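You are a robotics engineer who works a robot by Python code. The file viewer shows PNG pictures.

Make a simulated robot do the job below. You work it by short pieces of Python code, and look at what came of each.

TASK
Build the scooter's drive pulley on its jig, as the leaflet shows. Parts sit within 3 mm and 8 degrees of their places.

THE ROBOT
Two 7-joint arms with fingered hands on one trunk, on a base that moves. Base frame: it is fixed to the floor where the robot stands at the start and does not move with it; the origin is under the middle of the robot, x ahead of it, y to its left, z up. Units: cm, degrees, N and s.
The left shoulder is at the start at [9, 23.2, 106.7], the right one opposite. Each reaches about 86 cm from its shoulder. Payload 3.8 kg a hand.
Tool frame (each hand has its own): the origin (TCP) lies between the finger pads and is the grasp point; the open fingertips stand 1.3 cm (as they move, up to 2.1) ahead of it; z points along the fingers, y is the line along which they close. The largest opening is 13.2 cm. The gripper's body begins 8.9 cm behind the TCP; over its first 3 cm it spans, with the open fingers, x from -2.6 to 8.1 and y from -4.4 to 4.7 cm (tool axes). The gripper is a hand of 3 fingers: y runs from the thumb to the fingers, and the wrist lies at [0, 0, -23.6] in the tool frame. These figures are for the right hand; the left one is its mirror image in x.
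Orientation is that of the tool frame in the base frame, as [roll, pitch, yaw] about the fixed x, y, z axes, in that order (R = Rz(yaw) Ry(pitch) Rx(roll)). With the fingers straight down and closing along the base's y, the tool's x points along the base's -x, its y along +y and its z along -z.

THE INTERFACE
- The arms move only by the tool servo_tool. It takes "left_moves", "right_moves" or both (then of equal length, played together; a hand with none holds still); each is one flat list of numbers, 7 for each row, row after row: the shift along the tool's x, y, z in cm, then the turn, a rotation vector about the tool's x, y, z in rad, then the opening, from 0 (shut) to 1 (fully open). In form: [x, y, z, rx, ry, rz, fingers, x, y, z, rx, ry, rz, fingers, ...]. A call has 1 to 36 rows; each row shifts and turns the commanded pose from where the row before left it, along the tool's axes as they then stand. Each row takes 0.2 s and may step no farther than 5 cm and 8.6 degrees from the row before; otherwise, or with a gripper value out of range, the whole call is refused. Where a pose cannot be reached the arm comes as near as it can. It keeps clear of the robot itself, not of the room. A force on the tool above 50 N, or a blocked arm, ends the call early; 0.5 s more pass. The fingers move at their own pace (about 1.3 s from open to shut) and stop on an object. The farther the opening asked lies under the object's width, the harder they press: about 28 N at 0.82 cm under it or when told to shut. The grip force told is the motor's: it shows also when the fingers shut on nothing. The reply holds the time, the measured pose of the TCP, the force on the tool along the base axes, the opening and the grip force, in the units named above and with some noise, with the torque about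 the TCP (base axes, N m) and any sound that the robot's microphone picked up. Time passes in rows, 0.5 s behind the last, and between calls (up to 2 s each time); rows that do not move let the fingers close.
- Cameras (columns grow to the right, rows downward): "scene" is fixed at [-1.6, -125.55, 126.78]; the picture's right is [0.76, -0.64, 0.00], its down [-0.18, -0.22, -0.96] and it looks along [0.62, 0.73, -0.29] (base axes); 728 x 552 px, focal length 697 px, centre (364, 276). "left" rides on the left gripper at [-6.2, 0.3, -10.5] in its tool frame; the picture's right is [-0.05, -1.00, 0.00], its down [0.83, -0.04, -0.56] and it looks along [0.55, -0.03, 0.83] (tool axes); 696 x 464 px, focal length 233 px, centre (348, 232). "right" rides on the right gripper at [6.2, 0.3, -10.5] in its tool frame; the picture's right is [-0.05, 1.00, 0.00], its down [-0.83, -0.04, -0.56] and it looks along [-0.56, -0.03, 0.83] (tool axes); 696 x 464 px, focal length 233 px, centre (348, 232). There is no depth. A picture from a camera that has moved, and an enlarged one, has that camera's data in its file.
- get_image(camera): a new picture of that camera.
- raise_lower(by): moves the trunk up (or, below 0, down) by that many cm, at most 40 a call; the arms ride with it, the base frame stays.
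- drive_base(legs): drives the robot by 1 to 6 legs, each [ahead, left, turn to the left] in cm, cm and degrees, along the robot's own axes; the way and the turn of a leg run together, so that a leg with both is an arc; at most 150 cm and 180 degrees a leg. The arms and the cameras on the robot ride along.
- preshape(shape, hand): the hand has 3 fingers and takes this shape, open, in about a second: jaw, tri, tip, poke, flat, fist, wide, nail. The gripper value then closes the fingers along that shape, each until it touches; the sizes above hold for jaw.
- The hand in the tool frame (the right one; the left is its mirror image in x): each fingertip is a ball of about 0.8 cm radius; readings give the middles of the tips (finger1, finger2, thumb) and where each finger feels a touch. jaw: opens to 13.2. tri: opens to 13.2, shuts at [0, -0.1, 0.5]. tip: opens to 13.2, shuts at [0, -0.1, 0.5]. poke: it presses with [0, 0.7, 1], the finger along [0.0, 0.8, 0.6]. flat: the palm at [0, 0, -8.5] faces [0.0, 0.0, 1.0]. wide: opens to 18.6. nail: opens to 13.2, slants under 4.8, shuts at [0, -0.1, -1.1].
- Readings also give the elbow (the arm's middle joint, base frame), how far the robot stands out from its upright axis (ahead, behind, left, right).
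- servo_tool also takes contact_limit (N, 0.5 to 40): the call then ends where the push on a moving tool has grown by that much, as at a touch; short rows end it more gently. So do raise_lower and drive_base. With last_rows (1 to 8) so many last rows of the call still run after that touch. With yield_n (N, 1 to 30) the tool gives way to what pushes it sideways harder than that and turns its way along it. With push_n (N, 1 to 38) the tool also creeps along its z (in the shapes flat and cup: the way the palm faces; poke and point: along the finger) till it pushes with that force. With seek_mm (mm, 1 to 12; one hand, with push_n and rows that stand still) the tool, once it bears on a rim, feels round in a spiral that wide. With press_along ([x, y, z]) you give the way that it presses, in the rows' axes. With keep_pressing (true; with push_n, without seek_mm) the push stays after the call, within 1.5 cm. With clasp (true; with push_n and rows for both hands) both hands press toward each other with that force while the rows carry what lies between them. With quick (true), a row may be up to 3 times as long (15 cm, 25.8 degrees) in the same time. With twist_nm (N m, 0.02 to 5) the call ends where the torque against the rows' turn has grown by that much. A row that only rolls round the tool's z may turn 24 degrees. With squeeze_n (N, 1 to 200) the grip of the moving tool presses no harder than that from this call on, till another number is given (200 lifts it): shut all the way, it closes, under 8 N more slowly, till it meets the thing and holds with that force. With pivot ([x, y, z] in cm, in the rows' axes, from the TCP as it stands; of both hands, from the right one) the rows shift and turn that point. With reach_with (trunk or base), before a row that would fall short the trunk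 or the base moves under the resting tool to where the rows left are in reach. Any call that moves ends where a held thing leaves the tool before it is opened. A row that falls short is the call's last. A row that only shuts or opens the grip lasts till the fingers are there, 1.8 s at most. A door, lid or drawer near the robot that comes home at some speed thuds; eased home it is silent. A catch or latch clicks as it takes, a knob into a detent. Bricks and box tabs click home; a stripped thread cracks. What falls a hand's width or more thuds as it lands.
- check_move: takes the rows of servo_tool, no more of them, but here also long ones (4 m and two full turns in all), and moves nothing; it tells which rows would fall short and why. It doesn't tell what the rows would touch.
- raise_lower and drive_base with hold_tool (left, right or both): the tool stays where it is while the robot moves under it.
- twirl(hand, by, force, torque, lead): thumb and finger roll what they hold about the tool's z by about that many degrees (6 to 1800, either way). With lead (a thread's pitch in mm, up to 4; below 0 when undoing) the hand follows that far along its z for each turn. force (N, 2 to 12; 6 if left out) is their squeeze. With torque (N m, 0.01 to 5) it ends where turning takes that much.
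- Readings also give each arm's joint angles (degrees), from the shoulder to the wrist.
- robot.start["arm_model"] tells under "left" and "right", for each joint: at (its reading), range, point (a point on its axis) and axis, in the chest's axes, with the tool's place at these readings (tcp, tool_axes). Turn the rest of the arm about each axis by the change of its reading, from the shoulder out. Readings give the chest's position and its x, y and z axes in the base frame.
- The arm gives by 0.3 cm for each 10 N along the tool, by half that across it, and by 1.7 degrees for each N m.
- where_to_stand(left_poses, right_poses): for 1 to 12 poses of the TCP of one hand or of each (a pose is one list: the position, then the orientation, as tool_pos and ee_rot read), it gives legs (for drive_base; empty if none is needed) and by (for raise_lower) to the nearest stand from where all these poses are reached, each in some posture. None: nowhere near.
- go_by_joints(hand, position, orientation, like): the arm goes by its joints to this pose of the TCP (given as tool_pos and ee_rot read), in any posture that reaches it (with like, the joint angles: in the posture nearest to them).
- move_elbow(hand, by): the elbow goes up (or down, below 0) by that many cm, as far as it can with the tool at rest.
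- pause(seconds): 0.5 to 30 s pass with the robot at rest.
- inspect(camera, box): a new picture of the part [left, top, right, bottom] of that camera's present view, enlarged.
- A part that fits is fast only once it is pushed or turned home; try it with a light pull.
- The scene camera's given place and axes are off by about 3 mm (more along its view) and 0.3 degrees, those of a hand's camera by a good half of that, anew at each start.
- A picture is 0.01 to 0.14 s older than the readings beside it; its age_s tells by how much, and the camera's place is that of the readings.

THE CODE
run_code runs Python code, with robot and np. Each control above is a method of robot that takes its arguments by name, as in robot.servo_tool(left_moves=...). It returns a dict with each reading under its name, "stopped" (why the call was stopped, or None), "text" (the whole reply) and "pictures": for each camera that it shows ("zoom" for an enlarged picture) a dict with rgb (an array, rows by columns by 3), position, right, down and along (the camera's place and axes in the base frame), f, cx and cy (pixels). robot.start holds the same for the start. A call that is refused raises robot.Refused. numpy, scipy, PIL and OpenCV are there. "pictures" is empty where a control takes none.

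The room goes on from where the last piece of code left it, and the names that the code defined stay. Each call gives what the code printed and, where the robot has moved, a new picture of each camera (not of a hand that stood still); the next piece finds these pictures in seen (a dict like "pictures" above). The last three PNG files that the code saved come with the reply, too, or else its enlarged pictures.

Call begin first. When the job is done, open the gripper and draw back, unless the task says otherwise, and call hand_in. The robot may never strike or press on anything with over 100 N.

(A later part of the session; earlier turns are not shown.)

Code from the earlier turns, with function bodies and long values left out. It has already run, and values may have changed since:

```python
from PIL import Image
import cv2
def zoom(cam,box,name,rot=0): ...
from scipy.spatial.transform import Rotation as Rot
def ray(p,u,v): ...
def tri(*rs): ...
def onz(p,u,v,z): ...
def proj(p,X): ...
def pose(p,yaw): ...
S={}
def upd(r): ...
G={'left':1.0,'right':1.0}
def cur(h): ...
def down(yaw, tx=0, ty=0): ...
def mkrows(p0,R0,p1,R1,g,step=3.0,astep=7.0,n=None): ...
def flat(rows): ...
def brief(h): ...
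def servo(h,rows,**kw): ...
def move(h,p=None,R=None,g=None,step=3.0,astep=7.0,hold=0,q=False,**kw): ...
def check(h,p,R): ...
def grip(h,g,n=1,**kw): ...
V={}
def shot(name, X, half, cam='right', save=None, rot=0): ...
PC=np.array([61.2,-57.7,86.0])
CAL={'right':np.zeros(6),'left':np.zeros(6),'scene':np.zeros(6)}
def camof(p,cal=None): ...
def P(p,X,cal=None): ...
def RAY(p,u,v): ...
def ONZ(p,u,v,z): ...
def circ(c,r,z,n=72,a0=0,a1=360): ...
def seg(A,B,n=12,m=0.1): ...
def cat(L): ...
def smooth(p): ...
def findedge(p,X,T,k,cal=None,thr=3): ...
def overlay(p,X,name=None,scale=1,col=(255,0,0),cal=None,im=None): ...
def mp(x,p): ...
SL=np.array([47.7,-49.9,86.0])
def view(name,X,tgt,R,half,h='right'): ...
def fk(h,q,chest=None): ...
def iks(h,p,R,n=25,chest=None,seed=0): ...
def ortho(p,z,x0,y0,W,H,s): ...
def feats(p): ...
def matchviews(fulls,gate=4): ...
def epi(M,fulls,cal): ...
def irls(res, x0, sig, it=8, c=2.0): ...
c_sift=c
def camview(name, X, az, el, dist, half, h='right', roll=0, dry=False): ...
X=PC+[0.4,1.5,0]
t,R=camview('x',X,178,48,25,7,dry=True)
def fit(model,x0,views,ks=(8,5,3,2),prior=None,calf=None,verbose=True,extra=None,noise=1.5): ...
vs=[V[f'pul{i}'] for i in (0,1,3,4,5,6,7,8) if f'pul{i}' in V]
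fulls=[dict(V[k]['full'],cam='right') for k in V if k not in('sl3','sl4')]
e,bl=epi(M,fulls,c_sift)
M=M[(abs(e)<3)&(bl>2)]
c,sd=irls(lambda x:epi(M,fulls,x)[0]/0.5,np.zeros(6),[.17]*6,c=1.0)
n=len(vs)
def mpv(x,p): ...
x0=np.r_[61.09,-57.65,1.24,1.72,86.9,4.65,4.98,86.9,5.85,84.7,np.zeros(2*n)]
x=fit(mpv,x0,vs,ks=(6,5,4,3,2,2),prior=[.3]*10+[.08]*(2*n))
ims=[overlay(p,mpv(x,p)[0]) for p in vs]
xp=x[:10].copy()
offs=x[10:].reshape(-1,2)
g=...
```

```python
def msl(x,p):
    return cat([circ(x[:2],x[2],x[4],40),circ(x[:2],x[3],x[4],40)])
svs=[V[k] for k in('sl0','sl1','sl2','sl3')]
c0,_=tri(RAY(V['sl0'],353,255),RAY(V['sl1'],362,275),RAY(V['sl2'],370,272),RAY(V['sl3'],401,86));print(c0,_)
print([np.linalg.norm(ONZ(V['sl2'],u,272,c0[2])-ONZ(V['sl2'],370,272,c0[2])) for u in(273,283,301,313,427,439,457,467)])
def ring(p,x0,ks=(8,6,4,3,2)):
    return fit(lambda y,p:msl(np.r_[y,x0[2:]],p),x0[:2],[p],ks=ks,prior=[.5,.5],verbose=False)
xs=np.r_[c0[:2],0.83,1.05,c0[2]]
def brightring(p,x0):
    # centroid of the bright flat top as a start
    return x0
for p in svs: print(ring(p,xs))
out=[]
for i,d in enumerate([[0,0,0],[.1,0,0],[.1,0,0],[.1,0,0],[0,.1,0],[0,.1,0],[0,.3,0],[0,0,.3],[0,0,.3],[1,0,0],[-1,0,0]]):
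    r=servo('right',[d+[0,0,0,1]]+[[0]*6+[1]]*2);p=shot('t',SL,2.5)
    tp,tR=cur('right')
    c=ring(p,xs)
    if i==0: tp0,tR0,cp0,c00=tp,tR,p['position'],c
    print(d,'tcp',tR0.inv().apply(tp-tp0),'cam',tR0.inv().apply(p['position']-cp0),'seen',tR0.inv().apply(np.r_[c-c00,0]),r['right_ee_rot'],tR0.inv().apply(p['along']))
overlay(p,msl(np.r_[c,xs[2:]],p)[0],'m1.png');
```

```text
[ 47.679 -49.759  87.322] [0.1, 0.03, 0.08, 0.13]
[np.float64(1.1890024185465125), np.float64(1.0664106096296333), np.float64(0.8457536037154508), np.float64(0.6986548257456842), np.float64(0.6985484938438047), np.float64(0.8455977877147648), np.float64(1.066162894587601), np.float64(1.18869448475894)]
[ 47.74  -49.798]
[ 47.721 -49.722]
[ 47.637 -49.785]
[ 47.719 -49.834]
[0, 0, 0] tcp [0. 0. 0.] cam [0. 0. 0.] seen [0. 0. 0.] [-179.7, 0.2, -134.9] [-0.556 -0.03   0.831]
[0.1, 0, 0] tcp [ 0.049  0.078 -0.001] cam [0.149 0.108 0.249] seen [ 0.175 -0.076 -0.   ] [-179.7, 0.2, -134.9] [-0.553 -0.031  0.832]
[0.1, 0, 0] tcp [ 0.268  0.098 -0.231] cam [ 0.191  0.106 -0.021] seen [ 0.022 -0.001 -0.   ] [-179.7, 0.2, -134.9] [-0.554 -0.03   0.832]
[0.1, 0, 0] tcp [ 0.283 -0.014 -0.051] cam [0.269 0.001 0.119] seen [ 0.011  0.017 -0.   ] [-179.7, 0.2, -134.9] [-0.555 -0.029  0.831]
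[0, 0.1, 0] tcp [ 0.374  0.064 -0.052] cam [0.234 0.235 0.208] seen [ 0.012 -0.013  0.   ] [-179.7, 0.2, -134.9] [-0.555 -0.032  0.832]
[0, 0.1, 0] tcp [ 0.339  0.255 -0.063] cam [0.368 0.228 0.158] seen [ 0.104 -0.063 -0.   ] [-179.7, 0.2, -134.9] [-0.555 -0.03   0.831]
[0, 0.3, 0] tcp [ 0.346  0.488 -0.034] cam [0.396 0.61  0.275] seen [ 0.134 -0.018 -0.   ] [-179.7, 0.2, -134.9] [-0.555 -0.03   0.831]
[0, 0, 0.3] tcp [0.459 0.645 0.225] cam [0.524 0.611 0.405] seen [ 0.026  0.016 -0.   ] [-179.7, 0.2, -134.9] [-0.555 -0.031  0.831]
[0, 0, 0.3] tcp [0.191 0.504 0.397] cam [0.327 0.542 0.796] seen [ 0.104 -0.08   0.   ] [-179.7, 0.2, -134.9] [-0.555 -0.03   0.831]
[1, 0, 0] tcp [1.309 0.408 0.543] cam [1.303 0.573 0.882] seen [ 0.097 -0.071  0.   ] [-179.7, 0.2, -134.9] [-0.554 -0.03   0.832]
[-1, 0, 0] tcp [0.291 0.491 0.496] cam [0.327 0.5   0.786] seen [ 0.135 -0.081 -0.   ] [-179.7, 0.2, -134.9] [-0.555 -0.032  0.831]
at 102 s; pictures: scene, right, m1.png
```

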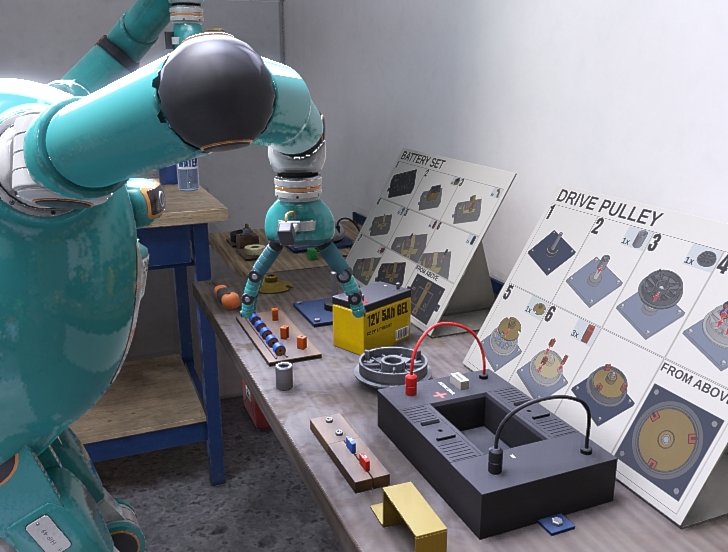

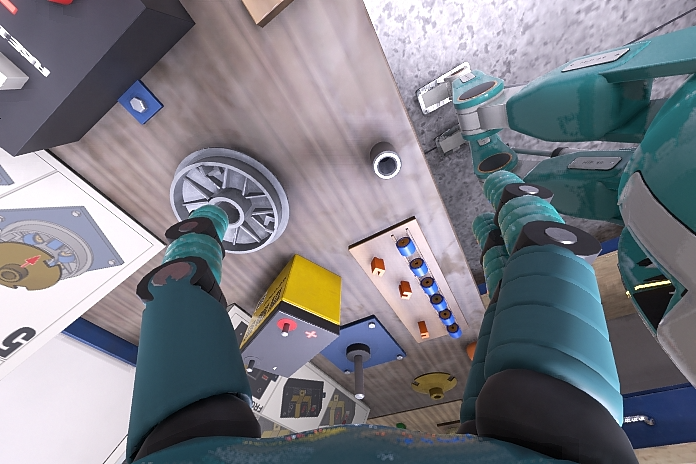

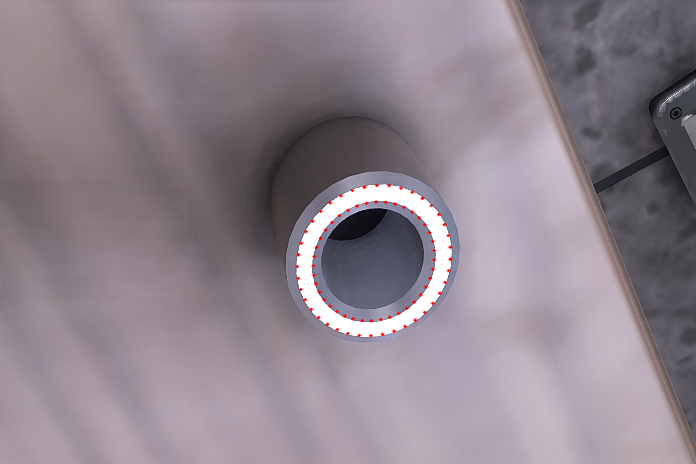

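```python
ps_=[V[k] for k in V if k not in('sl3','sl4') and V[k]['cam']=='right']
def Mof(p):
    M=np.array([p['right'],p['down'],p['along']],float).T;U,_,Vt=np.linalg.svd(M);return U@Vt
mp_=np.mean([p['tR'].inv().apply(p['position']-p['tp']) for p in ps_],0)
mR=Rot.concatenate([p['tR'].inv()*Rot.from_matrix(Mof(p)) for p in ps_]).mean()
print(mp_,mR.as_matrix().T)
MOUNT={'right':(np.array([6.18,0.3,-10.5]),mR)}
Ml=mR.as_matrix().copy();Ml[0,:]*=-1;Ml[:,0]*=-1
MOUNT['left']=(np.array([-6.18,0.3,-10.5]),Rot.from_matrix(Ml));print(Ml.T)
def raw(h): return np.array(S[h+'_tool_pos'],float),Rot.from_euler('xyz',S[h+'_ee_rot'],degrees=True)
class Est:
    def __init__(s,h): s.h=h;s.reset()
    def reset(s):
        s.p,s.R=raw(s.h);s.vp=.07**2;s.vr=.15**2;s.lp=s.p.copy();s.lr=np.array(S[s.h+'_ee_rot']);s.lc=None;s.la=None
    def predict(s,rows):
        d=0;a=0
        for r in rows:
            s.p=s.p+s.R.apply(r[:3]);s.R=s.R*Rot.from_rotvec(r[3:6]);d+=np.linalg.norm(r[:3]);a+=np.degrees(np.linalg.norm(r[3:6]))
        if d+a>0: s.vp+=(0.005+0.002*d+0.0004*a)**2;s.vr+=(0.003+0.002*d+0.0005*a)**2
    def fp(s,p,v):
        k=s.vp/(s.vp+v);s.p=s.p+k*(p-s.p);s.vp*=1-k
    def fr(s,R,v):
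        k=s.vr/(s.vr+v);s.R=s.R*Rot.from_rotvec(k*(s.R.inv()*R).as_rotvec());s.vr*=1-k
    def read(s):
        p,R=raw(s.h);s.inn=p-s.p
        if np.linalg.norm(p-s.p)>0.4 or np.degrees((s.R.inv()*R).magnitude())>0.9:
            print('  (est reset',s.h,np.round(p-s.p,2),round(np.degrees((s.R.inv()*R).magnitude()),2),')');s.reset();return
        if np.linalg.norm(p-s.lp)>0.04: s.fp(p,.07**2)
        rr=np.array(S[s.h+'_ee_rot'])
        if abs((rr-s.lr+180)%360-180).max()>0.15: s.fr(R,.15**2)
        s.lp=p;s.lr=rr
    def pic(s,q):
        mp,mR=MOUNT[s.h]
        if s.lc is None or np.linalg.norm(q['position']-s.lc)>0.03:
            s.fr(Rot.from_matrix(Mof(q))*mR.inv(),.07**2);s.fp(np.array(q['position'])-s.R.apply(mp),.065**2)
        s.lc=np.array(q['position'])
    def setcam(s,q):
        mp,mR=MOUNT[s.h];M=(s.R*mR).as_matrix()
        q['position']=s.p+s.R.apply(mp);q['right'],q['down'],q['along']=M.T
E={h:Est(h) for h in('left','right')}
def cur(h): return E[h].p.copy(),E[h].R
def servo(h,rows,**kw):
    r=upd(robot.servo_tool(**{h+'_moves':flat(rows)},**kw));G[h]=rows[-1][6]
    if r['stopped'] or any(k in kw for k in('push_n','yield_n','pivot')): E[h].reset()
    else: E[h].predict(rows);E[h].read()
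    for l in r['text'].split('\n'):
        if any(w in l.lower() for w in('sound','short','heard','thud','click','left the','slip')): print('  !!',l)
    return r
def brief(h):
    p,R=cur(h)
    return f"{h}: p={np.round(p,2).tolist()} r={np.round(R.as_euler('xyz',degrees=True),1).tolist()} F={S.get(h+'_mean force') if h+'_mean force' in S['last'] else S[h+'_contact_force']} M={S[h+'_moment']} w={S[h+'_width']} gf={S[h+'_finger_force']} stop={S['stopped']}"
def shot(name,X,half,cam='right',save=None,rot=0):
    full=dict(robot.get_image(camera=cam)['pictures'][cam]);full['cam']=cam
    if cam!='scene': E[cam].pic(full);E[cam].setcam(full)
    uv=P(full,X)[0];d=(np.array(X)-full['position'])@full['along']
    H,W=full['rgb'].shape[:2]
    hp=min(max(half*full['f']/d*1.0,H/12),H/2);wp=hp*W/H
    u=min(max(uv[0],wp),W-wp);v=min(max(uv[1],hp),H-hp)
    box=[max(0,u-wp),max(0,v-hp),min(W,u+wp),min(H,v+hp)]
    r=robot.inspect(camera=cam,box=[int(round(b)) for b in box])
    p=dict(r['pictures']['zoom']);p['cam']=cam;p['full']=full
    if cam!='scene': p['tp'],p['tR']=cur(cam);E[cam].setcam(p)
    V[name]=p
    if save:
        im=Image.fromarray(p['rgb'])
        if rot: im=im.rotate(rot,expand=True)
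        im.save(save)
    return p
# pulley inside: shift each view so that its hub agrees
for p,o in zip(vs,offs): p['position']=p['position']-np.r_[o,0]
def big(p,name,s=2): Image.fromarray(cv2.resize(p['rgb'],None,fx=s,fy=s,interpolation=cv2.INTER_CUBIC)).save(name)
big(V['pul7'],'m1.png');big(V['pul8'],'m2.png')
```

```text
[  6.177   0.283 -10.511] [[-0.052  0.999 -0.   ]
 [-0.831 -0.043 -0.555]
 [-0.554 -0.029  0.832]]
[[-0.052 -0.999  0.   ]
 [ 0.831 -0.043 -0.555]
 [ 0.554 -0.029  0.832]]
at 102 s; pictures: m1.png, m2.png
```

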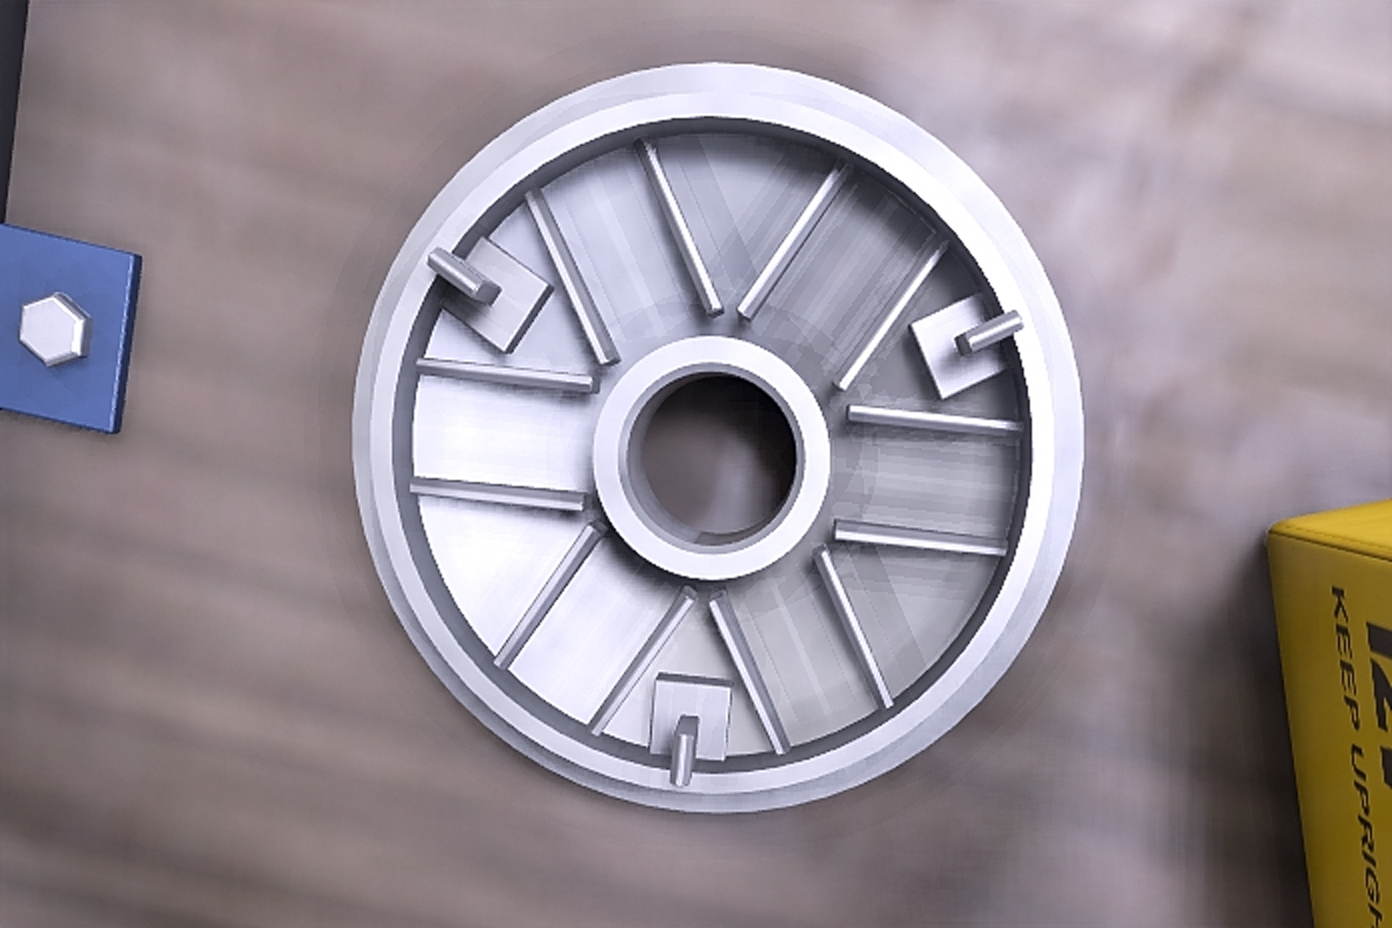

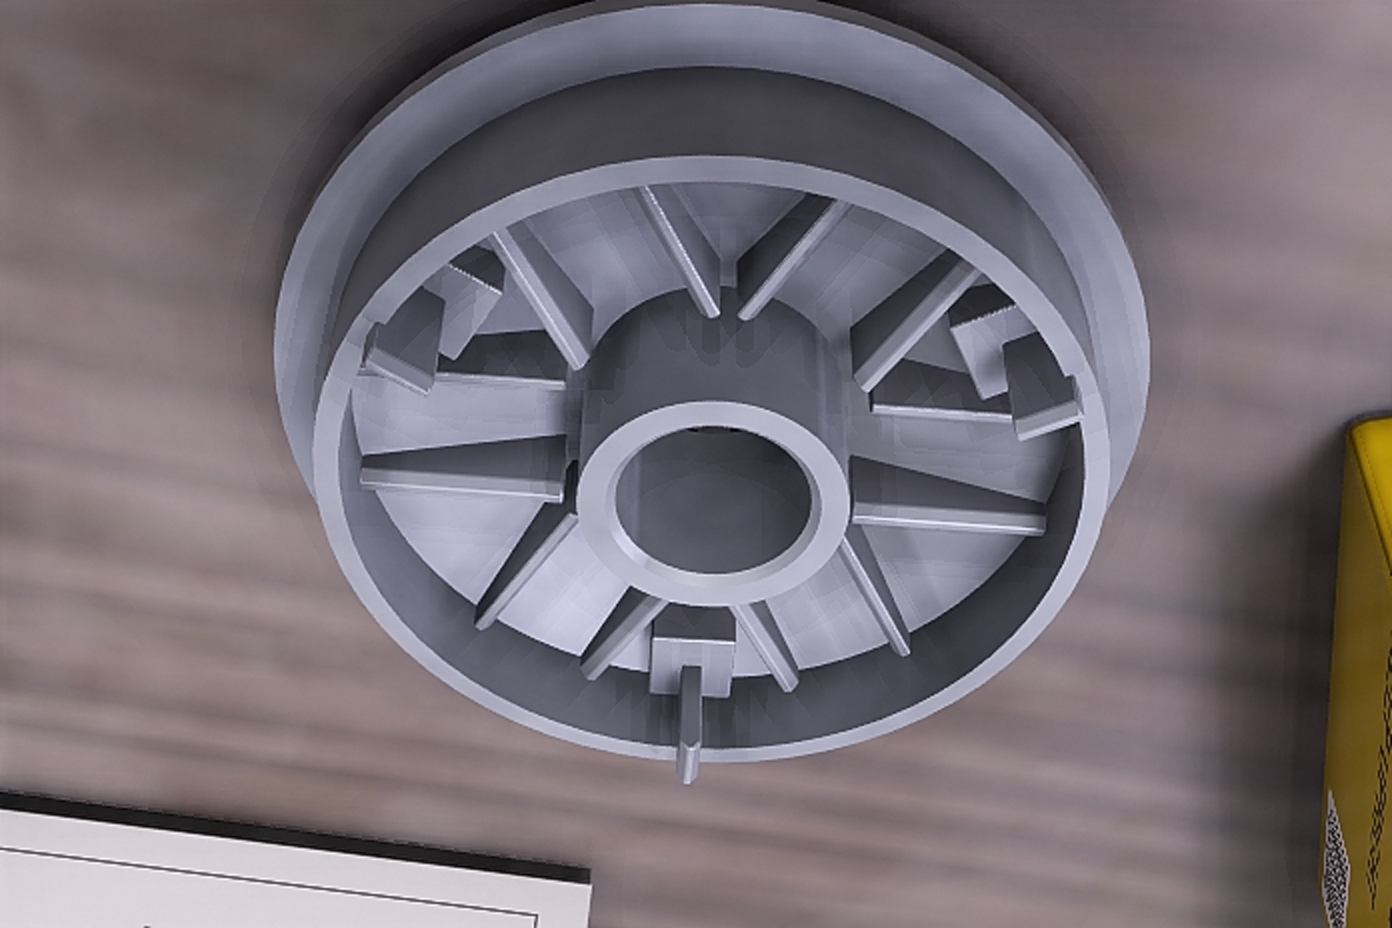

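```python
A=V['pul7'];B=V['pul8'];pc=xp[:2]
def T2(a,b):
    X,e=tri(RAY(A,a[0]/2,a[1]/2),RAY(B,b[0]/2,b[1]/2));d=X[:2]-pc
    return X,np.hypot(*d),np.degrees(np.arctan2(d[1],d[0])),e
for n_,a,b in [('rib in L',(583,502),(560,497)),('rib out L',(412,489),(362,484)),('rib in R',(836,535),(855,520)),('rib out R',(1005,550),(1043,531)),
 ('rib in T1',(714,312),(711,315)),('rib in T2',(745,318),(746,318)),
 ('ped in L',(656,680),(654,638)),('ped in R',(731,686),(735,642)),('ped out L',(649,755),(650,692)),('ped out R',(724,760),(730,696)),
 ('post in top',(685,735),(689,744)),('post out top',(680,784),(686,783)),('post in foot',(689,716),(692,667)),
 ('postR in top',(965,347),(1021,437)),('postR out top',(1020,319),(1080,412)),('pedR a',(912,326),(951,327)),('pedR b',(946,397),(985,398))]:
    X,r_,a_,e=T2(a,b);print(n_,X,round(r_,2),round(a_,1),e)
# floor at the hub and at the wall, wall foot outside
def oncyl(p,u,v,c,r,near=True):
    o,d=RAY(p,u,v);oo=o[:2]-c[:2];a=d[:2]@d[:2];b=2*oo@d[:2];cc=oo@oo-r*r;D=np.sqrt(b*b-4*a*cc)
    return o+d*((-b-D)/(2*a) if near else (-b+D)/(2*a))
print('floor at hub',oncyl(B,660/2,297/2,pc,1.72),'floor at wall',oncyl(B,540/2,648/2,pc,4.63,False),oncyl(B,850/2,664/2,pc,4.63,False),'wall foot',oncyl(B,712/2,66/2,pc,4.94))
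print('rib foot in',ONZ(B,563/2,436/2,84.3))
big(V['bd1'],'m1.png');big(V['bd0'],'m2.png');big(V['pl0'],'m3.png')
```

```text
rib in L [ 61.59  -59.715  85.786] 2.12 -77.2 [0.02, 0.02]
rib out L [ 61.174 -62.284  85.716] 4.64 -89.4 [0.0, 0.0]
rib in R [ 62.42  -55.9    85.743] 2.18 53.4 [0.01, 0.01]
rib out R [ 62.867 -53.37   85.748] 4.62 67.8 [0.0, 0.0]
rib in T1 [ 59.014 -57.453  85.677] 2.12 174.8 [0.01, 0.01]
rib in T2 [ 59.135 -57.023  85.628] 2.08 162.6 [0.01, 0.01]
ped in L [ 64.4   -58.874  85.74 ] 3.5 -20.5 [0.0, 0.0]
ped in R [ 64.592 -57.722  85.747] 3.47 -1.2 [0.0, 0.0]
ped out L [ 65.582 -59.103  85.693] 4.69 -18.1 [0.01, 0.01]
ped out R [ 65.756 -57.928  85.724] 4.64 -3.5 [0.01, 0.01]
post in top [ 65.033 -58.406  87.237] 3.98 -11.0 [0.02, 0.02]
post out top [ 65.737 -58.538  87.362] 4.7 -10.9 [0.01, 0.01]
post in foot [ 64.999 -58.405  85.794] 3.95 -11.1 [0.01, 0.01]
postR in top [ 59.893 -53.909  87.27 ] 3.93 108.2 [0.04, 0.04]
postR out top [ 59.588 -53.181  87.274] 4.72 109.0 [0.01, 0.01]
pedR a [ 59.472 -54.562  85.676] 3.5 118.1 [0.01, 0.01]
pedR b [ 60.535 -54.142  85.749] 3.55 99.5 [0.02, 0.02]
floor at hub [ 59.478 -58.151  84.604] floor at wall [ 64.691 -60.595  85.496] [ 65.487 -56.105  85.496] wall foot [ 56.209 -57.126  85.056]
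rib foot in [ 61.815 -59.814  84.3  ]
at 102 s; pictures: m1.png, m2.png, m3.png
```

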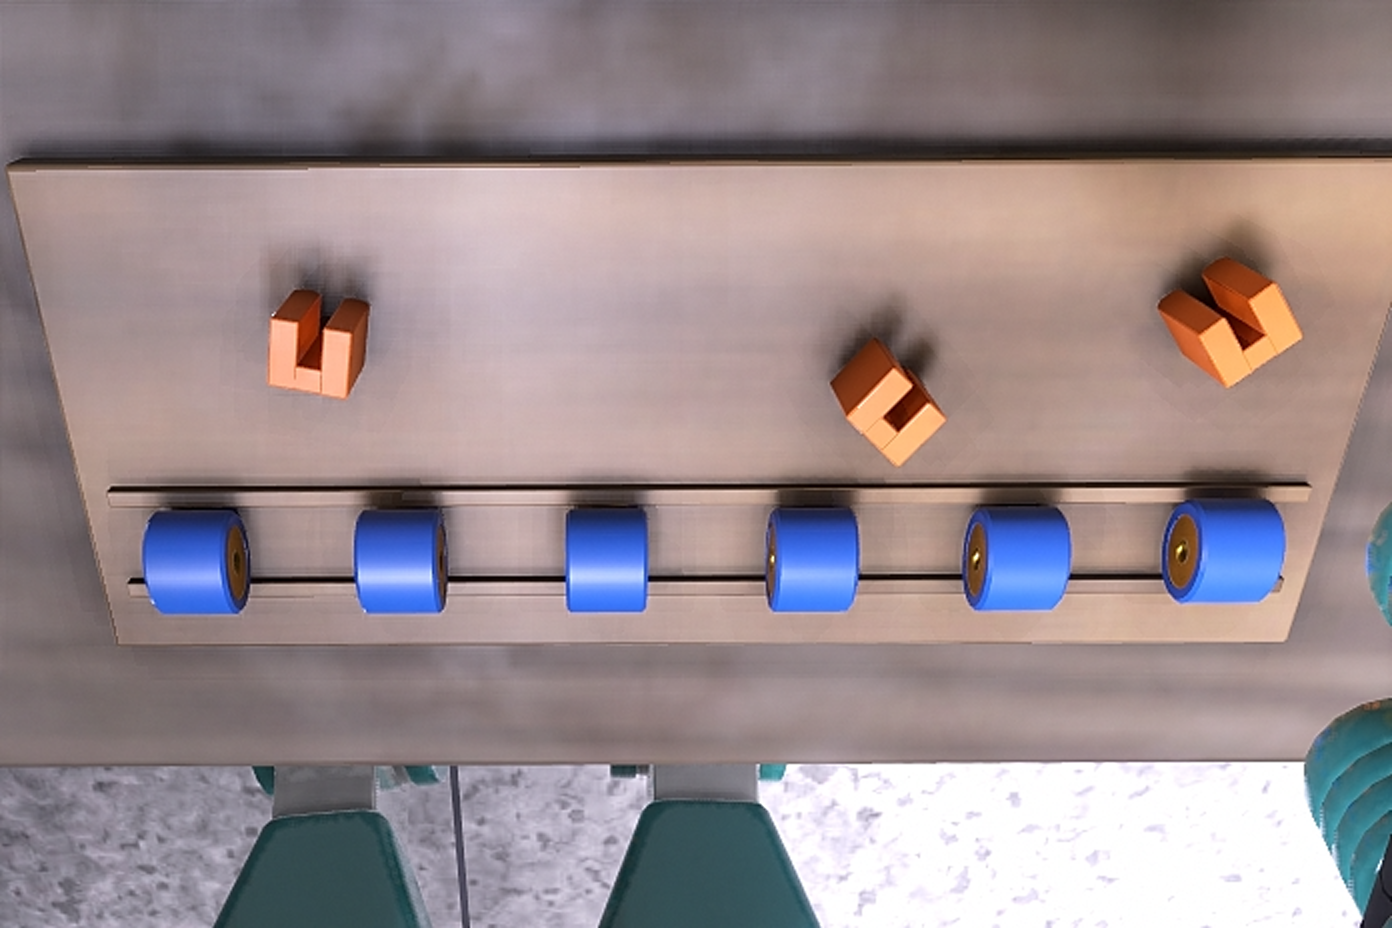

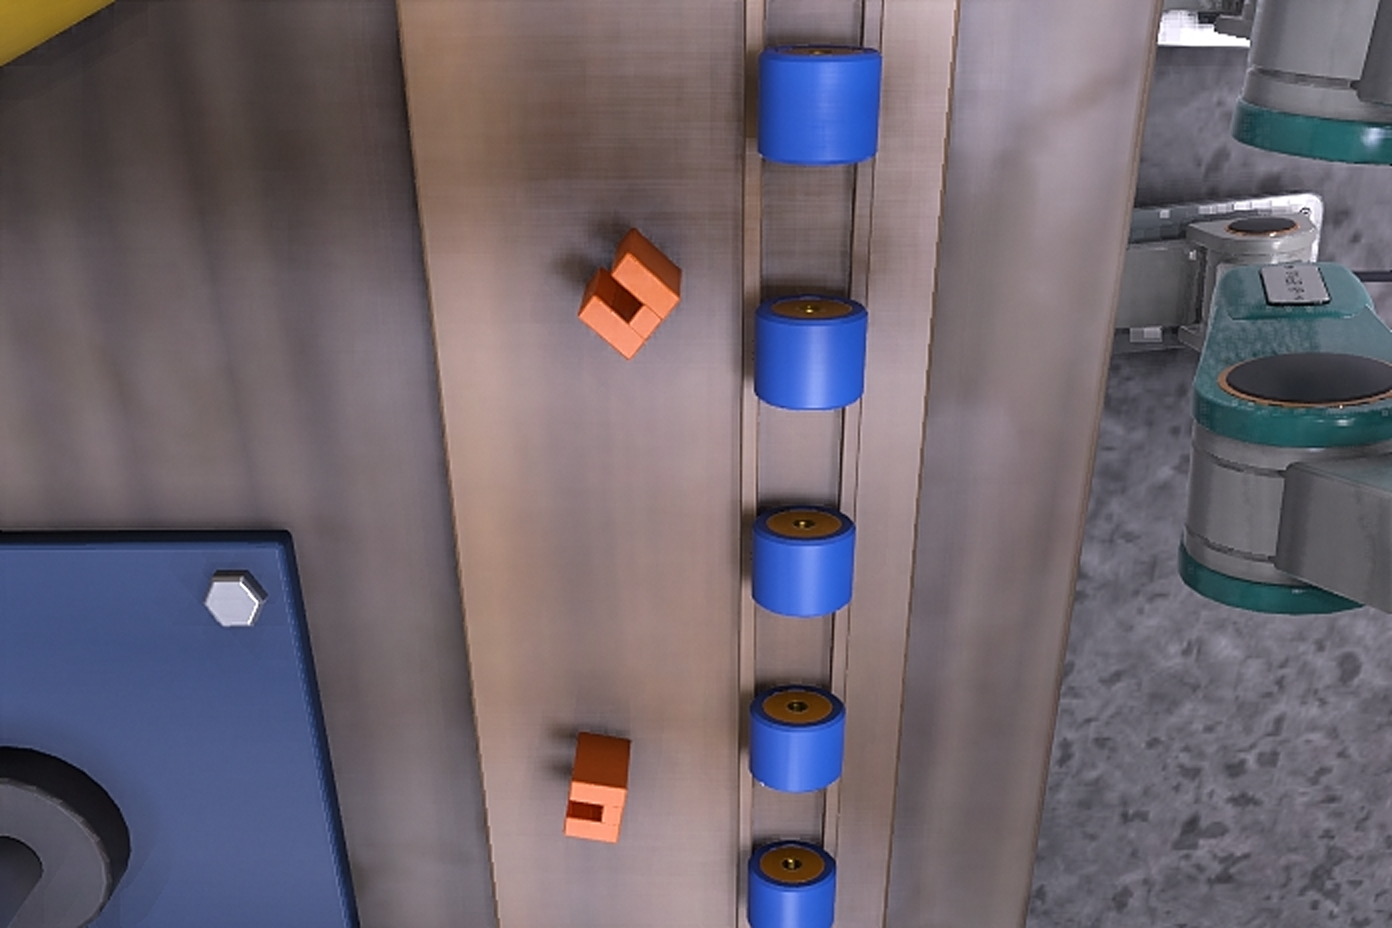

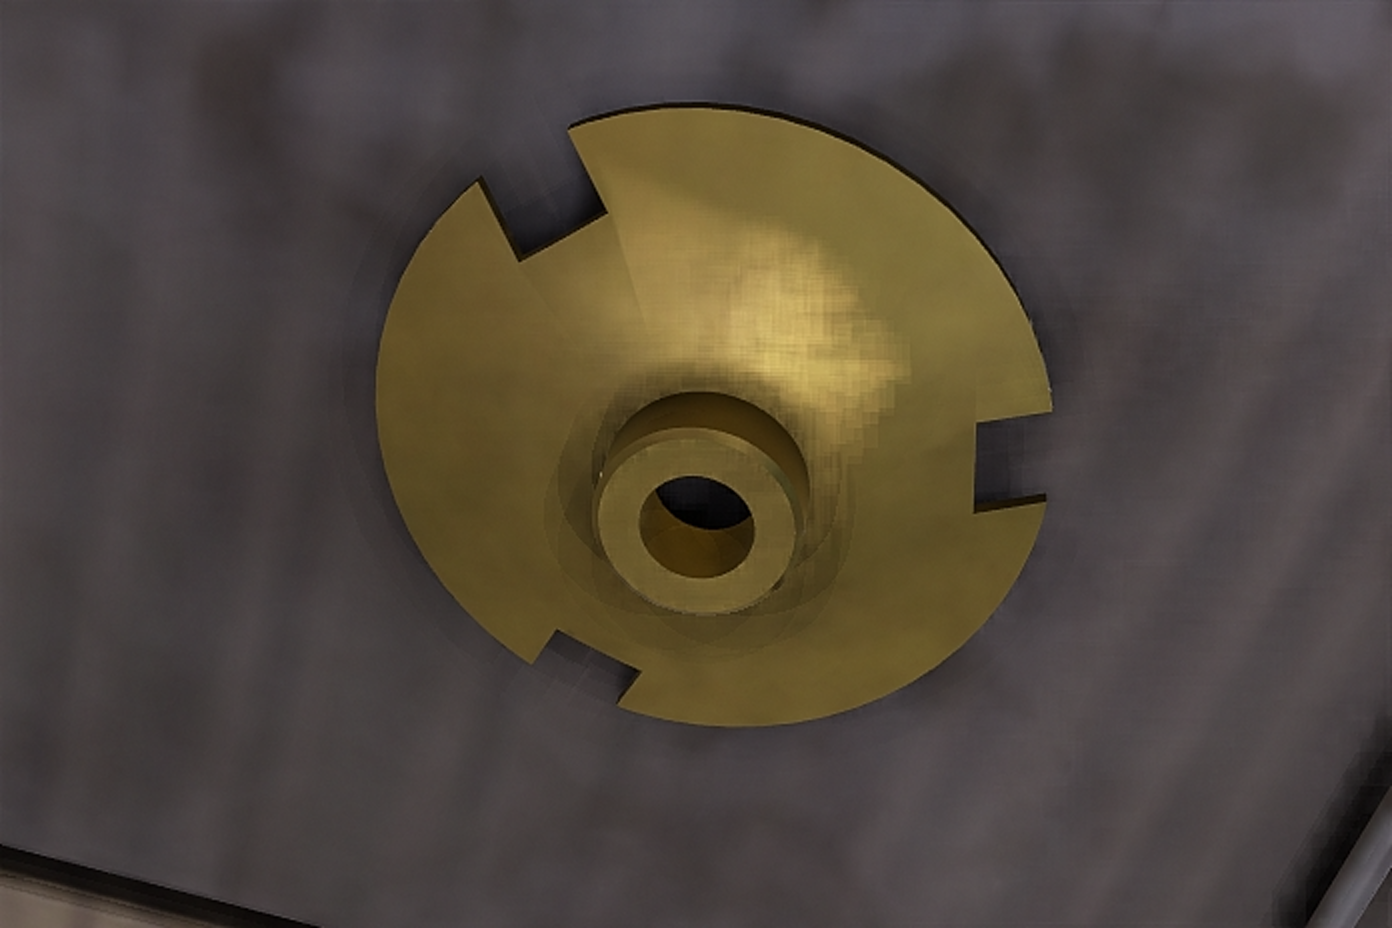

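```python
A=V['bd1'];B=V['bd0']
def T3(a,b):
    return tri(RAY(A,a[0]/2,a[1]/2),RAY(B,b[0]/2,b[1]/2))
for n_,a,b in [('s1 c1',(269,385),(616,841)),('s1 c2',(347,398),(626,792)),('s1 c3',(272,321),(566,835)),('s1 c4',(352,334),(571,786)),
 ('s2 c1',(897,465),(681,291)),('s2 c2',(848,420),(630,358)),('s2 c3',(945,421),(634,243)),('r2 face',(440,562),(798,707)),('r1 face',(237,561),(792,864))]:
    print(n_,*T3(a,b))
zr=85.4
print('roller3 l/r',ONZ(A,567/2,560/2,zr),ONZ(A,648/2,560/2,zr),np.linalg.norm(ONZ(A,567/2,560/2,zr)-ONZ(A,648/2,560/2,zr)))
print('roller dia',np.linalg.norm(ONZ(B,755/2,350/2,zr)-ONZ(B,866/2,350/2,zr)))
# jig
J=[V[k] for k in('jg0','jg1','jg2')]
print('shaft top',*tri(RAY(J[0],348,284),RAY(J[1],346,275),RAY(J[2],351,268)))
print('collar',*tri(RAY(J[0],355,206),RAY(J[1],354,206),RAY(J[2],354,205)))
bol=[tri(RAY(J[0],551,150),RAY(J[1],481,325),RAY(J[2],231,326)),tri(RAY(J[1],507,47),RAY(J[2],478,325),RAY(B,117,300)),tri(RAY(J[0],175,251),RAY(J[1],193,48),RAY(J[2],510,40)),tri(RAY(J[0],405,361),RAY(J[1],232,324),RAY(J[2],194,42))]
for b in bol:print(b)
print(np.mean([b[0] for b in bol],0),np.degrees(np.arctan2(*(bol[3][0]-bol[0][0])[[1,0]])),np.degrees(np.arctan2(*(bol[2][0]-bol[1][0])[[1,0]])))
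big(V['jg1'],'m1.png')
p=zoom('scene',[260,340,310,400],'m2.png')
```

```text
s1 c1 [ 60.796 -26.858  86.651] [0.03, 0.03]
s1 c2 [ 60.233 -27.927  86.736] [0.0, 0.0]
s1 c3 [ 61.653 -27.32   86.68 ] [0.01, 0.01]
s1 c4 [ 61.124 -28.429  86.85 ] [0.0, 0.0]
s2 c1 [ 56.412 -35.997  86.412] [0.04, 0.04]
s2 c2 [ 57.471 -35.357  86.668] [0.03, 0.03]
s2 c3 [ 56.871 -36.872  86.367] [0.04, 0.04]
r2 face [ 56.802 -28.001  85.551] [0.02, 0.02]
r1 face [ 57.92  -24.559  85.536] [0.01, 0.01]
roller3 l/r [ 56.072 -30.124  85.4  ] [ 55.626 -31.504  85.4  ] 1.4497477361791584
roller dia 1.820633205901357
shaft top [ 72.568 -29.529  91.48 ] [0.05, 0.07, 0.03]
collar [ 72.582 -29.523  85.182] [0.05, 0.05, 0.03]
(array([ 69.187, -22.866,  84.726]), [0.04, 0.07, 0.04])
(array([ 66.076, -33.018,  84.962]), [0.11, 0.08, 0.09])
(array([ 76.054, -36.155,  84.742]), [0.08, 0.05, 0.04])
(array([ 79.291, -26.064,  84.687]), [0.05, 0.05, 0.01])
[ 72.652 -29.526  84.779] -17.561328158731975 -17.451877700599024
at 102 s; pictures: m1.png, m2.png
```

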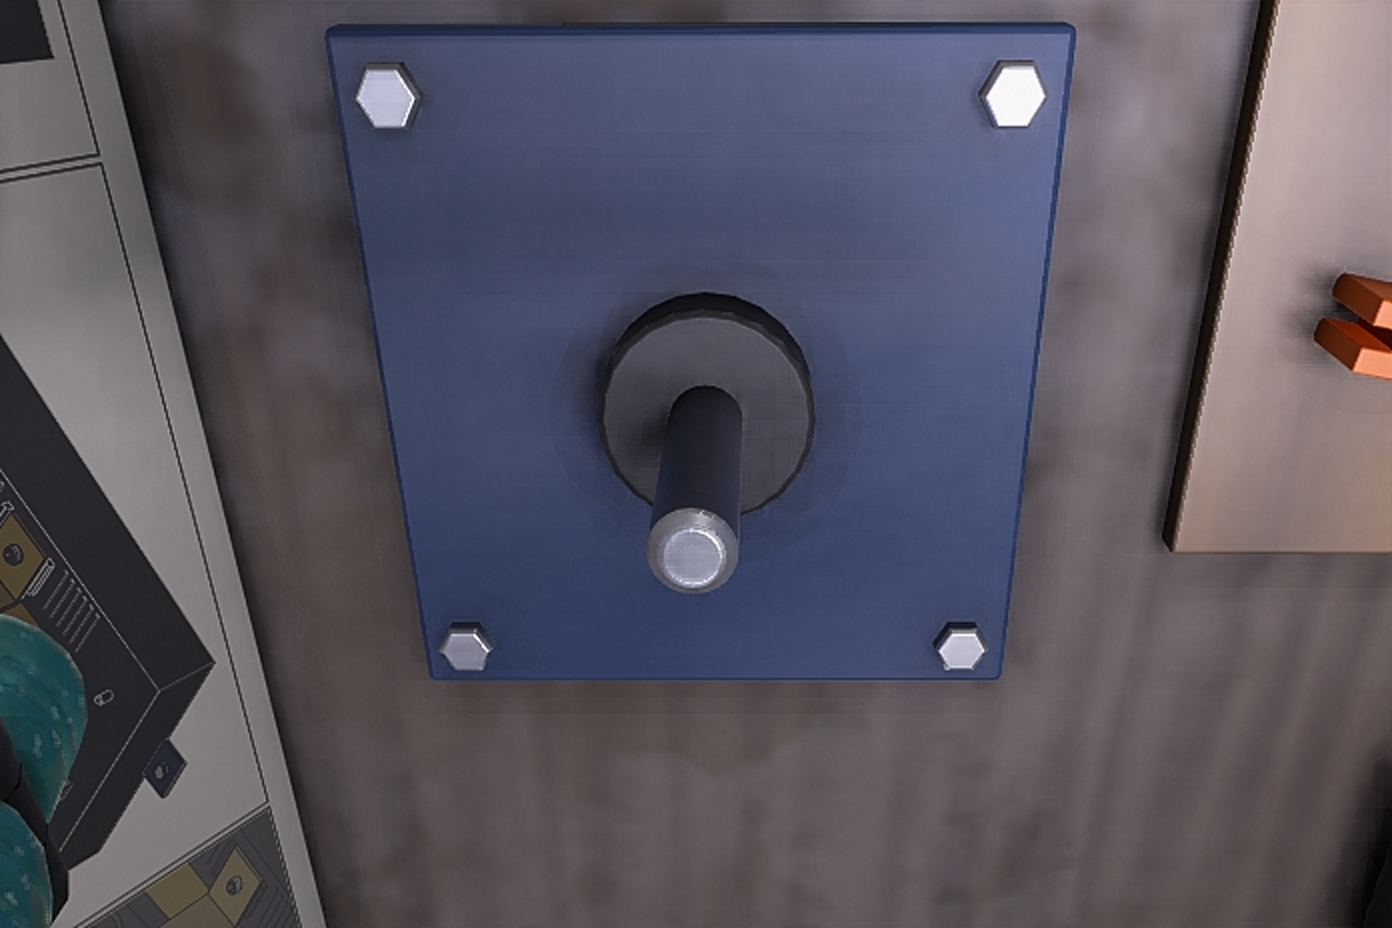

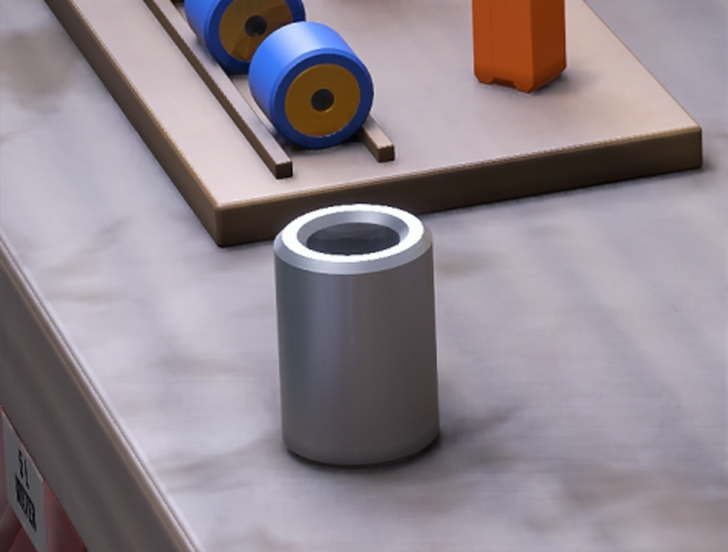

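```python
upd(robot.preshape(shape='tri',hand='right'));G['right']=1.0
SLc=np.array([47.70,-49.78]);R0=down(195)
def over(c,z,R,off=(0,0)):
    return np.r_[np.array(c[:2])-R.apply([off[0],off[1],0])[:2],z]
move('right',over(SLc,93,R0,(0,0.2)),R0,g=0.4,hold=2)
res=[]
for z in(91.5,90,88.6):
    move('right',over(SLc,z,R0,(0,0.2)),R0,hold=2)
    p=shot(f'sl{z}',[*SLc,86.5],2.5);res.append(p)
xs=fit(msl,np.r_[SLc,0.845,1.066,87.25],res,ks=(12,8,5,3,2),prior=[.3,.3,.03,.03,.2]);print(xs)
for p in res: print(ring(p,xs))
overlay(p,msl(xs,p)[0],'m1.png');
```

```text
right: p=[47.74, -49.96, 92.96] r=[179.8, -0.0, -164.9] F=[0.29, -0.13, 0.46] M=[-0.04, 0.03, 0.02] w=5.17 gf=0.0 stop=None
right: p=[47.71, -49.95, 91.51] r=[-180.0, -0.1, -165.0] F=[-0.04, -0.3, -0.24] M=[-0.03, 0.02, 0.01] w=5.22 gf=0.1 stop=None
right: p=[47.75, -49.97, 89.99] r=[180.0, 0.0, -165.0] F=[0.03, -0.1, 0.08] M=[-0.01, -0.01, 0.0] w=5.22 gf=0.1 stop=None
right: p=[47.74, -50.0, 88.61] r=[-180.0, 0.0, -165.0] F=[0.26, -0.4, -0.23] M=[-0.03, 0.01, 0.01] w=5.22 gf=0.0 stop=None
n 80 med 0.02 in1px 1.0
[ 47.757 -49.825   0.853   1.067  87.284]
[ 47.757 -49.825]
[ 47.757 -49.825]
[ 47.757 -49.825]
at 108 s; pictures: scene, right, m1.png
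```

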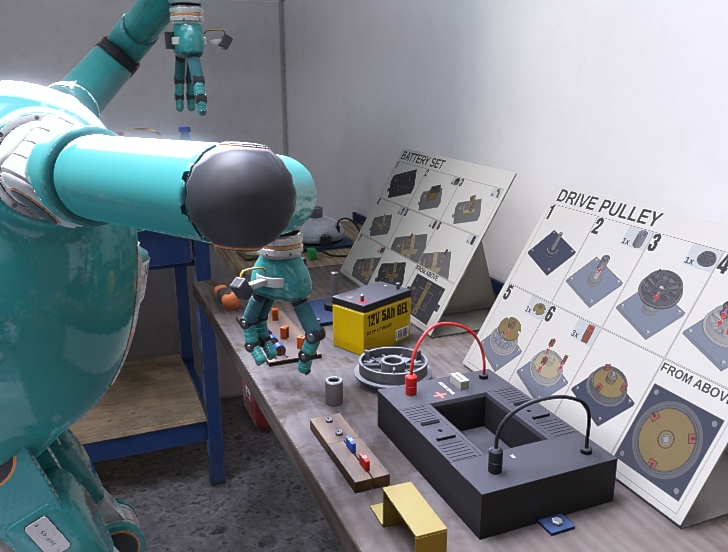

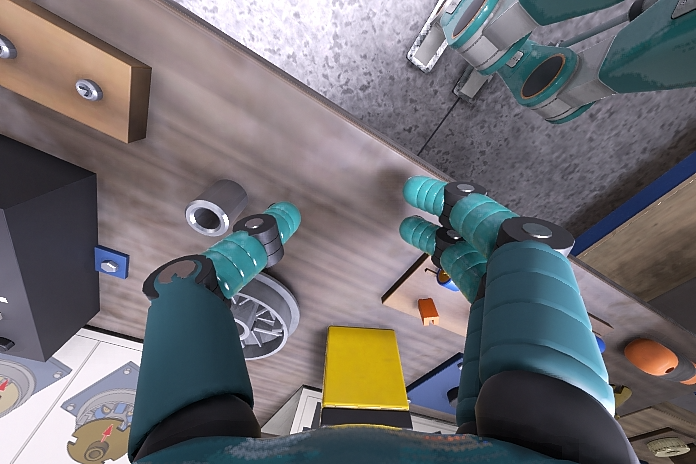

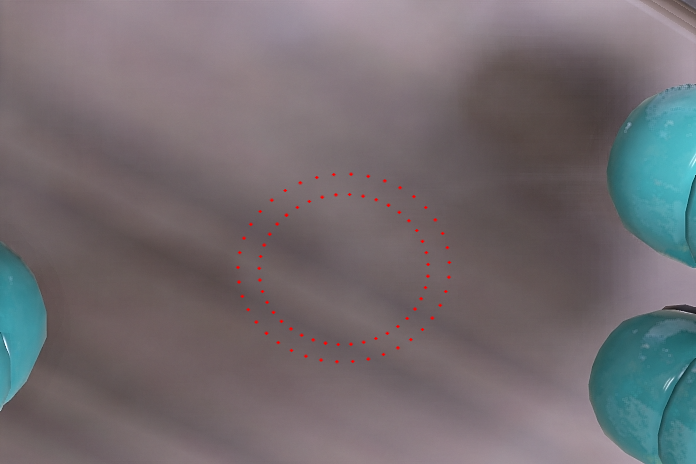

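```python
Image.fromarray(np.hstack([q['full']['rgb'] for q in res])).save('m1.png')
print('now at',ONZ(res[-1]['full'],206,218,87.28),tri(RAY(res[-1]['full'],206,218),ray(seen['scene'],334,380)))
move('right',[47.74,-50,95],R0,hold=2)
p=zoom('scene',[230,290,440,450],'m2.png')
```

```text
now at [ 50.071 -58.017  87.28 ] (array([ 50.117, -58.102,  87.012]), [0.12, 0.12])
right: p=[47.75, -50.01, 94.99] r=[-180.0, 0.0, -165.0] F=[-0.11, 0.03, 0.45] M=[0.0, 0.02, 0.0] w=5.26 gf=0.1 stop=None
at 109 s; pictures: scene, right, m2.png
```

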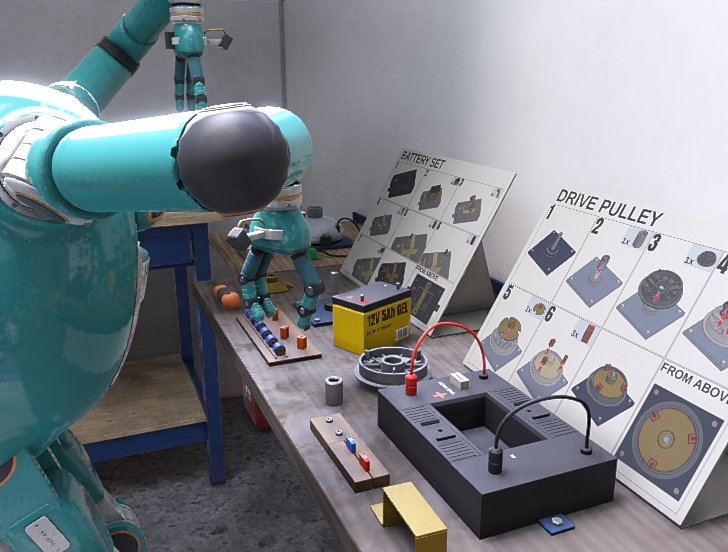

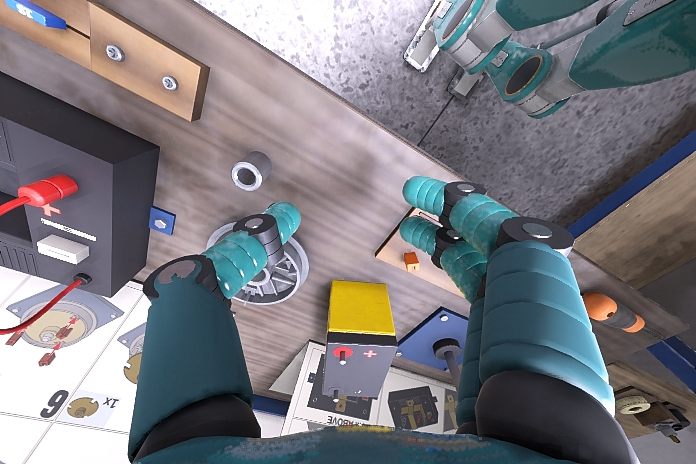

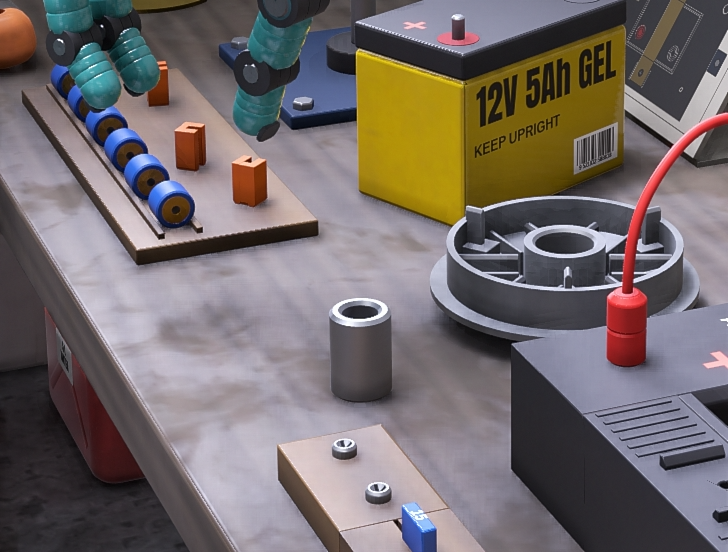

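View /workdir/runs/start0/m1.png

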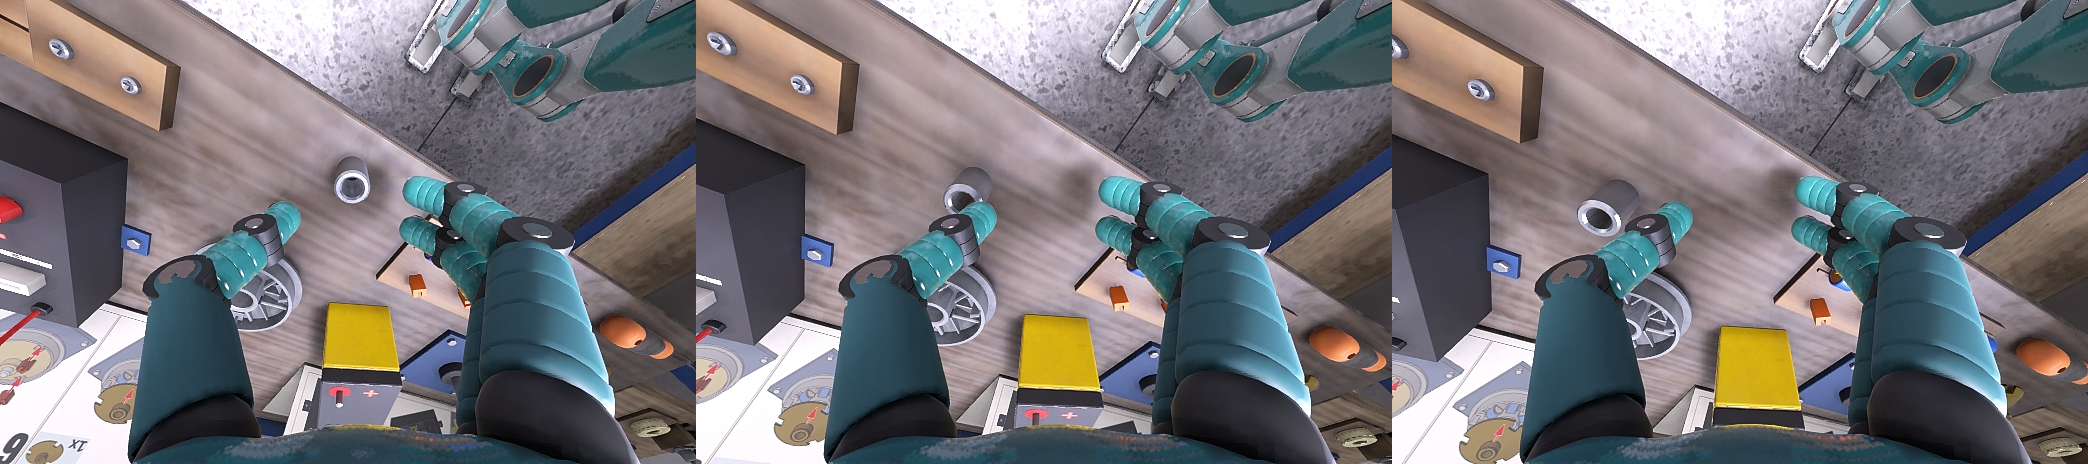

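```python
SLc=np.array([50.08,-58.03])
res=[]
for z in(95,91.5,89):
    move('right',over(SLc,z,R0,(0,0.2)),R0,hold=2)
    p=shot(f'sl{z}',[*SLc,86.5],2.5);res.append(p)
xs=fit(msl,np.r_[SLc,0.853,1.067,87.28],res,ks=(12,8,5,3,2),prior=[.3,.3,.03,.03,.2]);print(xs)
for p in res: print(ring(p,xs))
overlay(p,msl(xs,p)[0],'m1.png');
```

```text
right: p=[50.15, -58.2, 94.96] r=[180.0, 0.0, -165.0] F=[0.03, -0.33, -0.39] M=[-0.02, 0.0, 0.01] w=5.26 gf=0.0 stop=None
right: p=[50.12, -58.24, 91.49] r=[-180.0, 0.0, -165.0] F=[0.02, 0.17, -0.5] M=[-0.01, 0.03, 0.0] w=5.26 gf=0.0 stop=None
right: p=[50.13, -58.21, 89.01] r=[-180.0, 0.0, -165.0] F=[-0.17, 0.04, -0.35] M=[0.01, -0.05, 0.02] w=5.26 gf=0.1 stop=None
n 117 med 0.82 in1px 0.62
[ 50.269 -57.982   0.844   1.12   86.923]
[ 50.267 -58.022]
[ 50.299 -57.97 ]
[ 50.271 -57.993]
at 111 s; pictures: scene, right, m1.png
```

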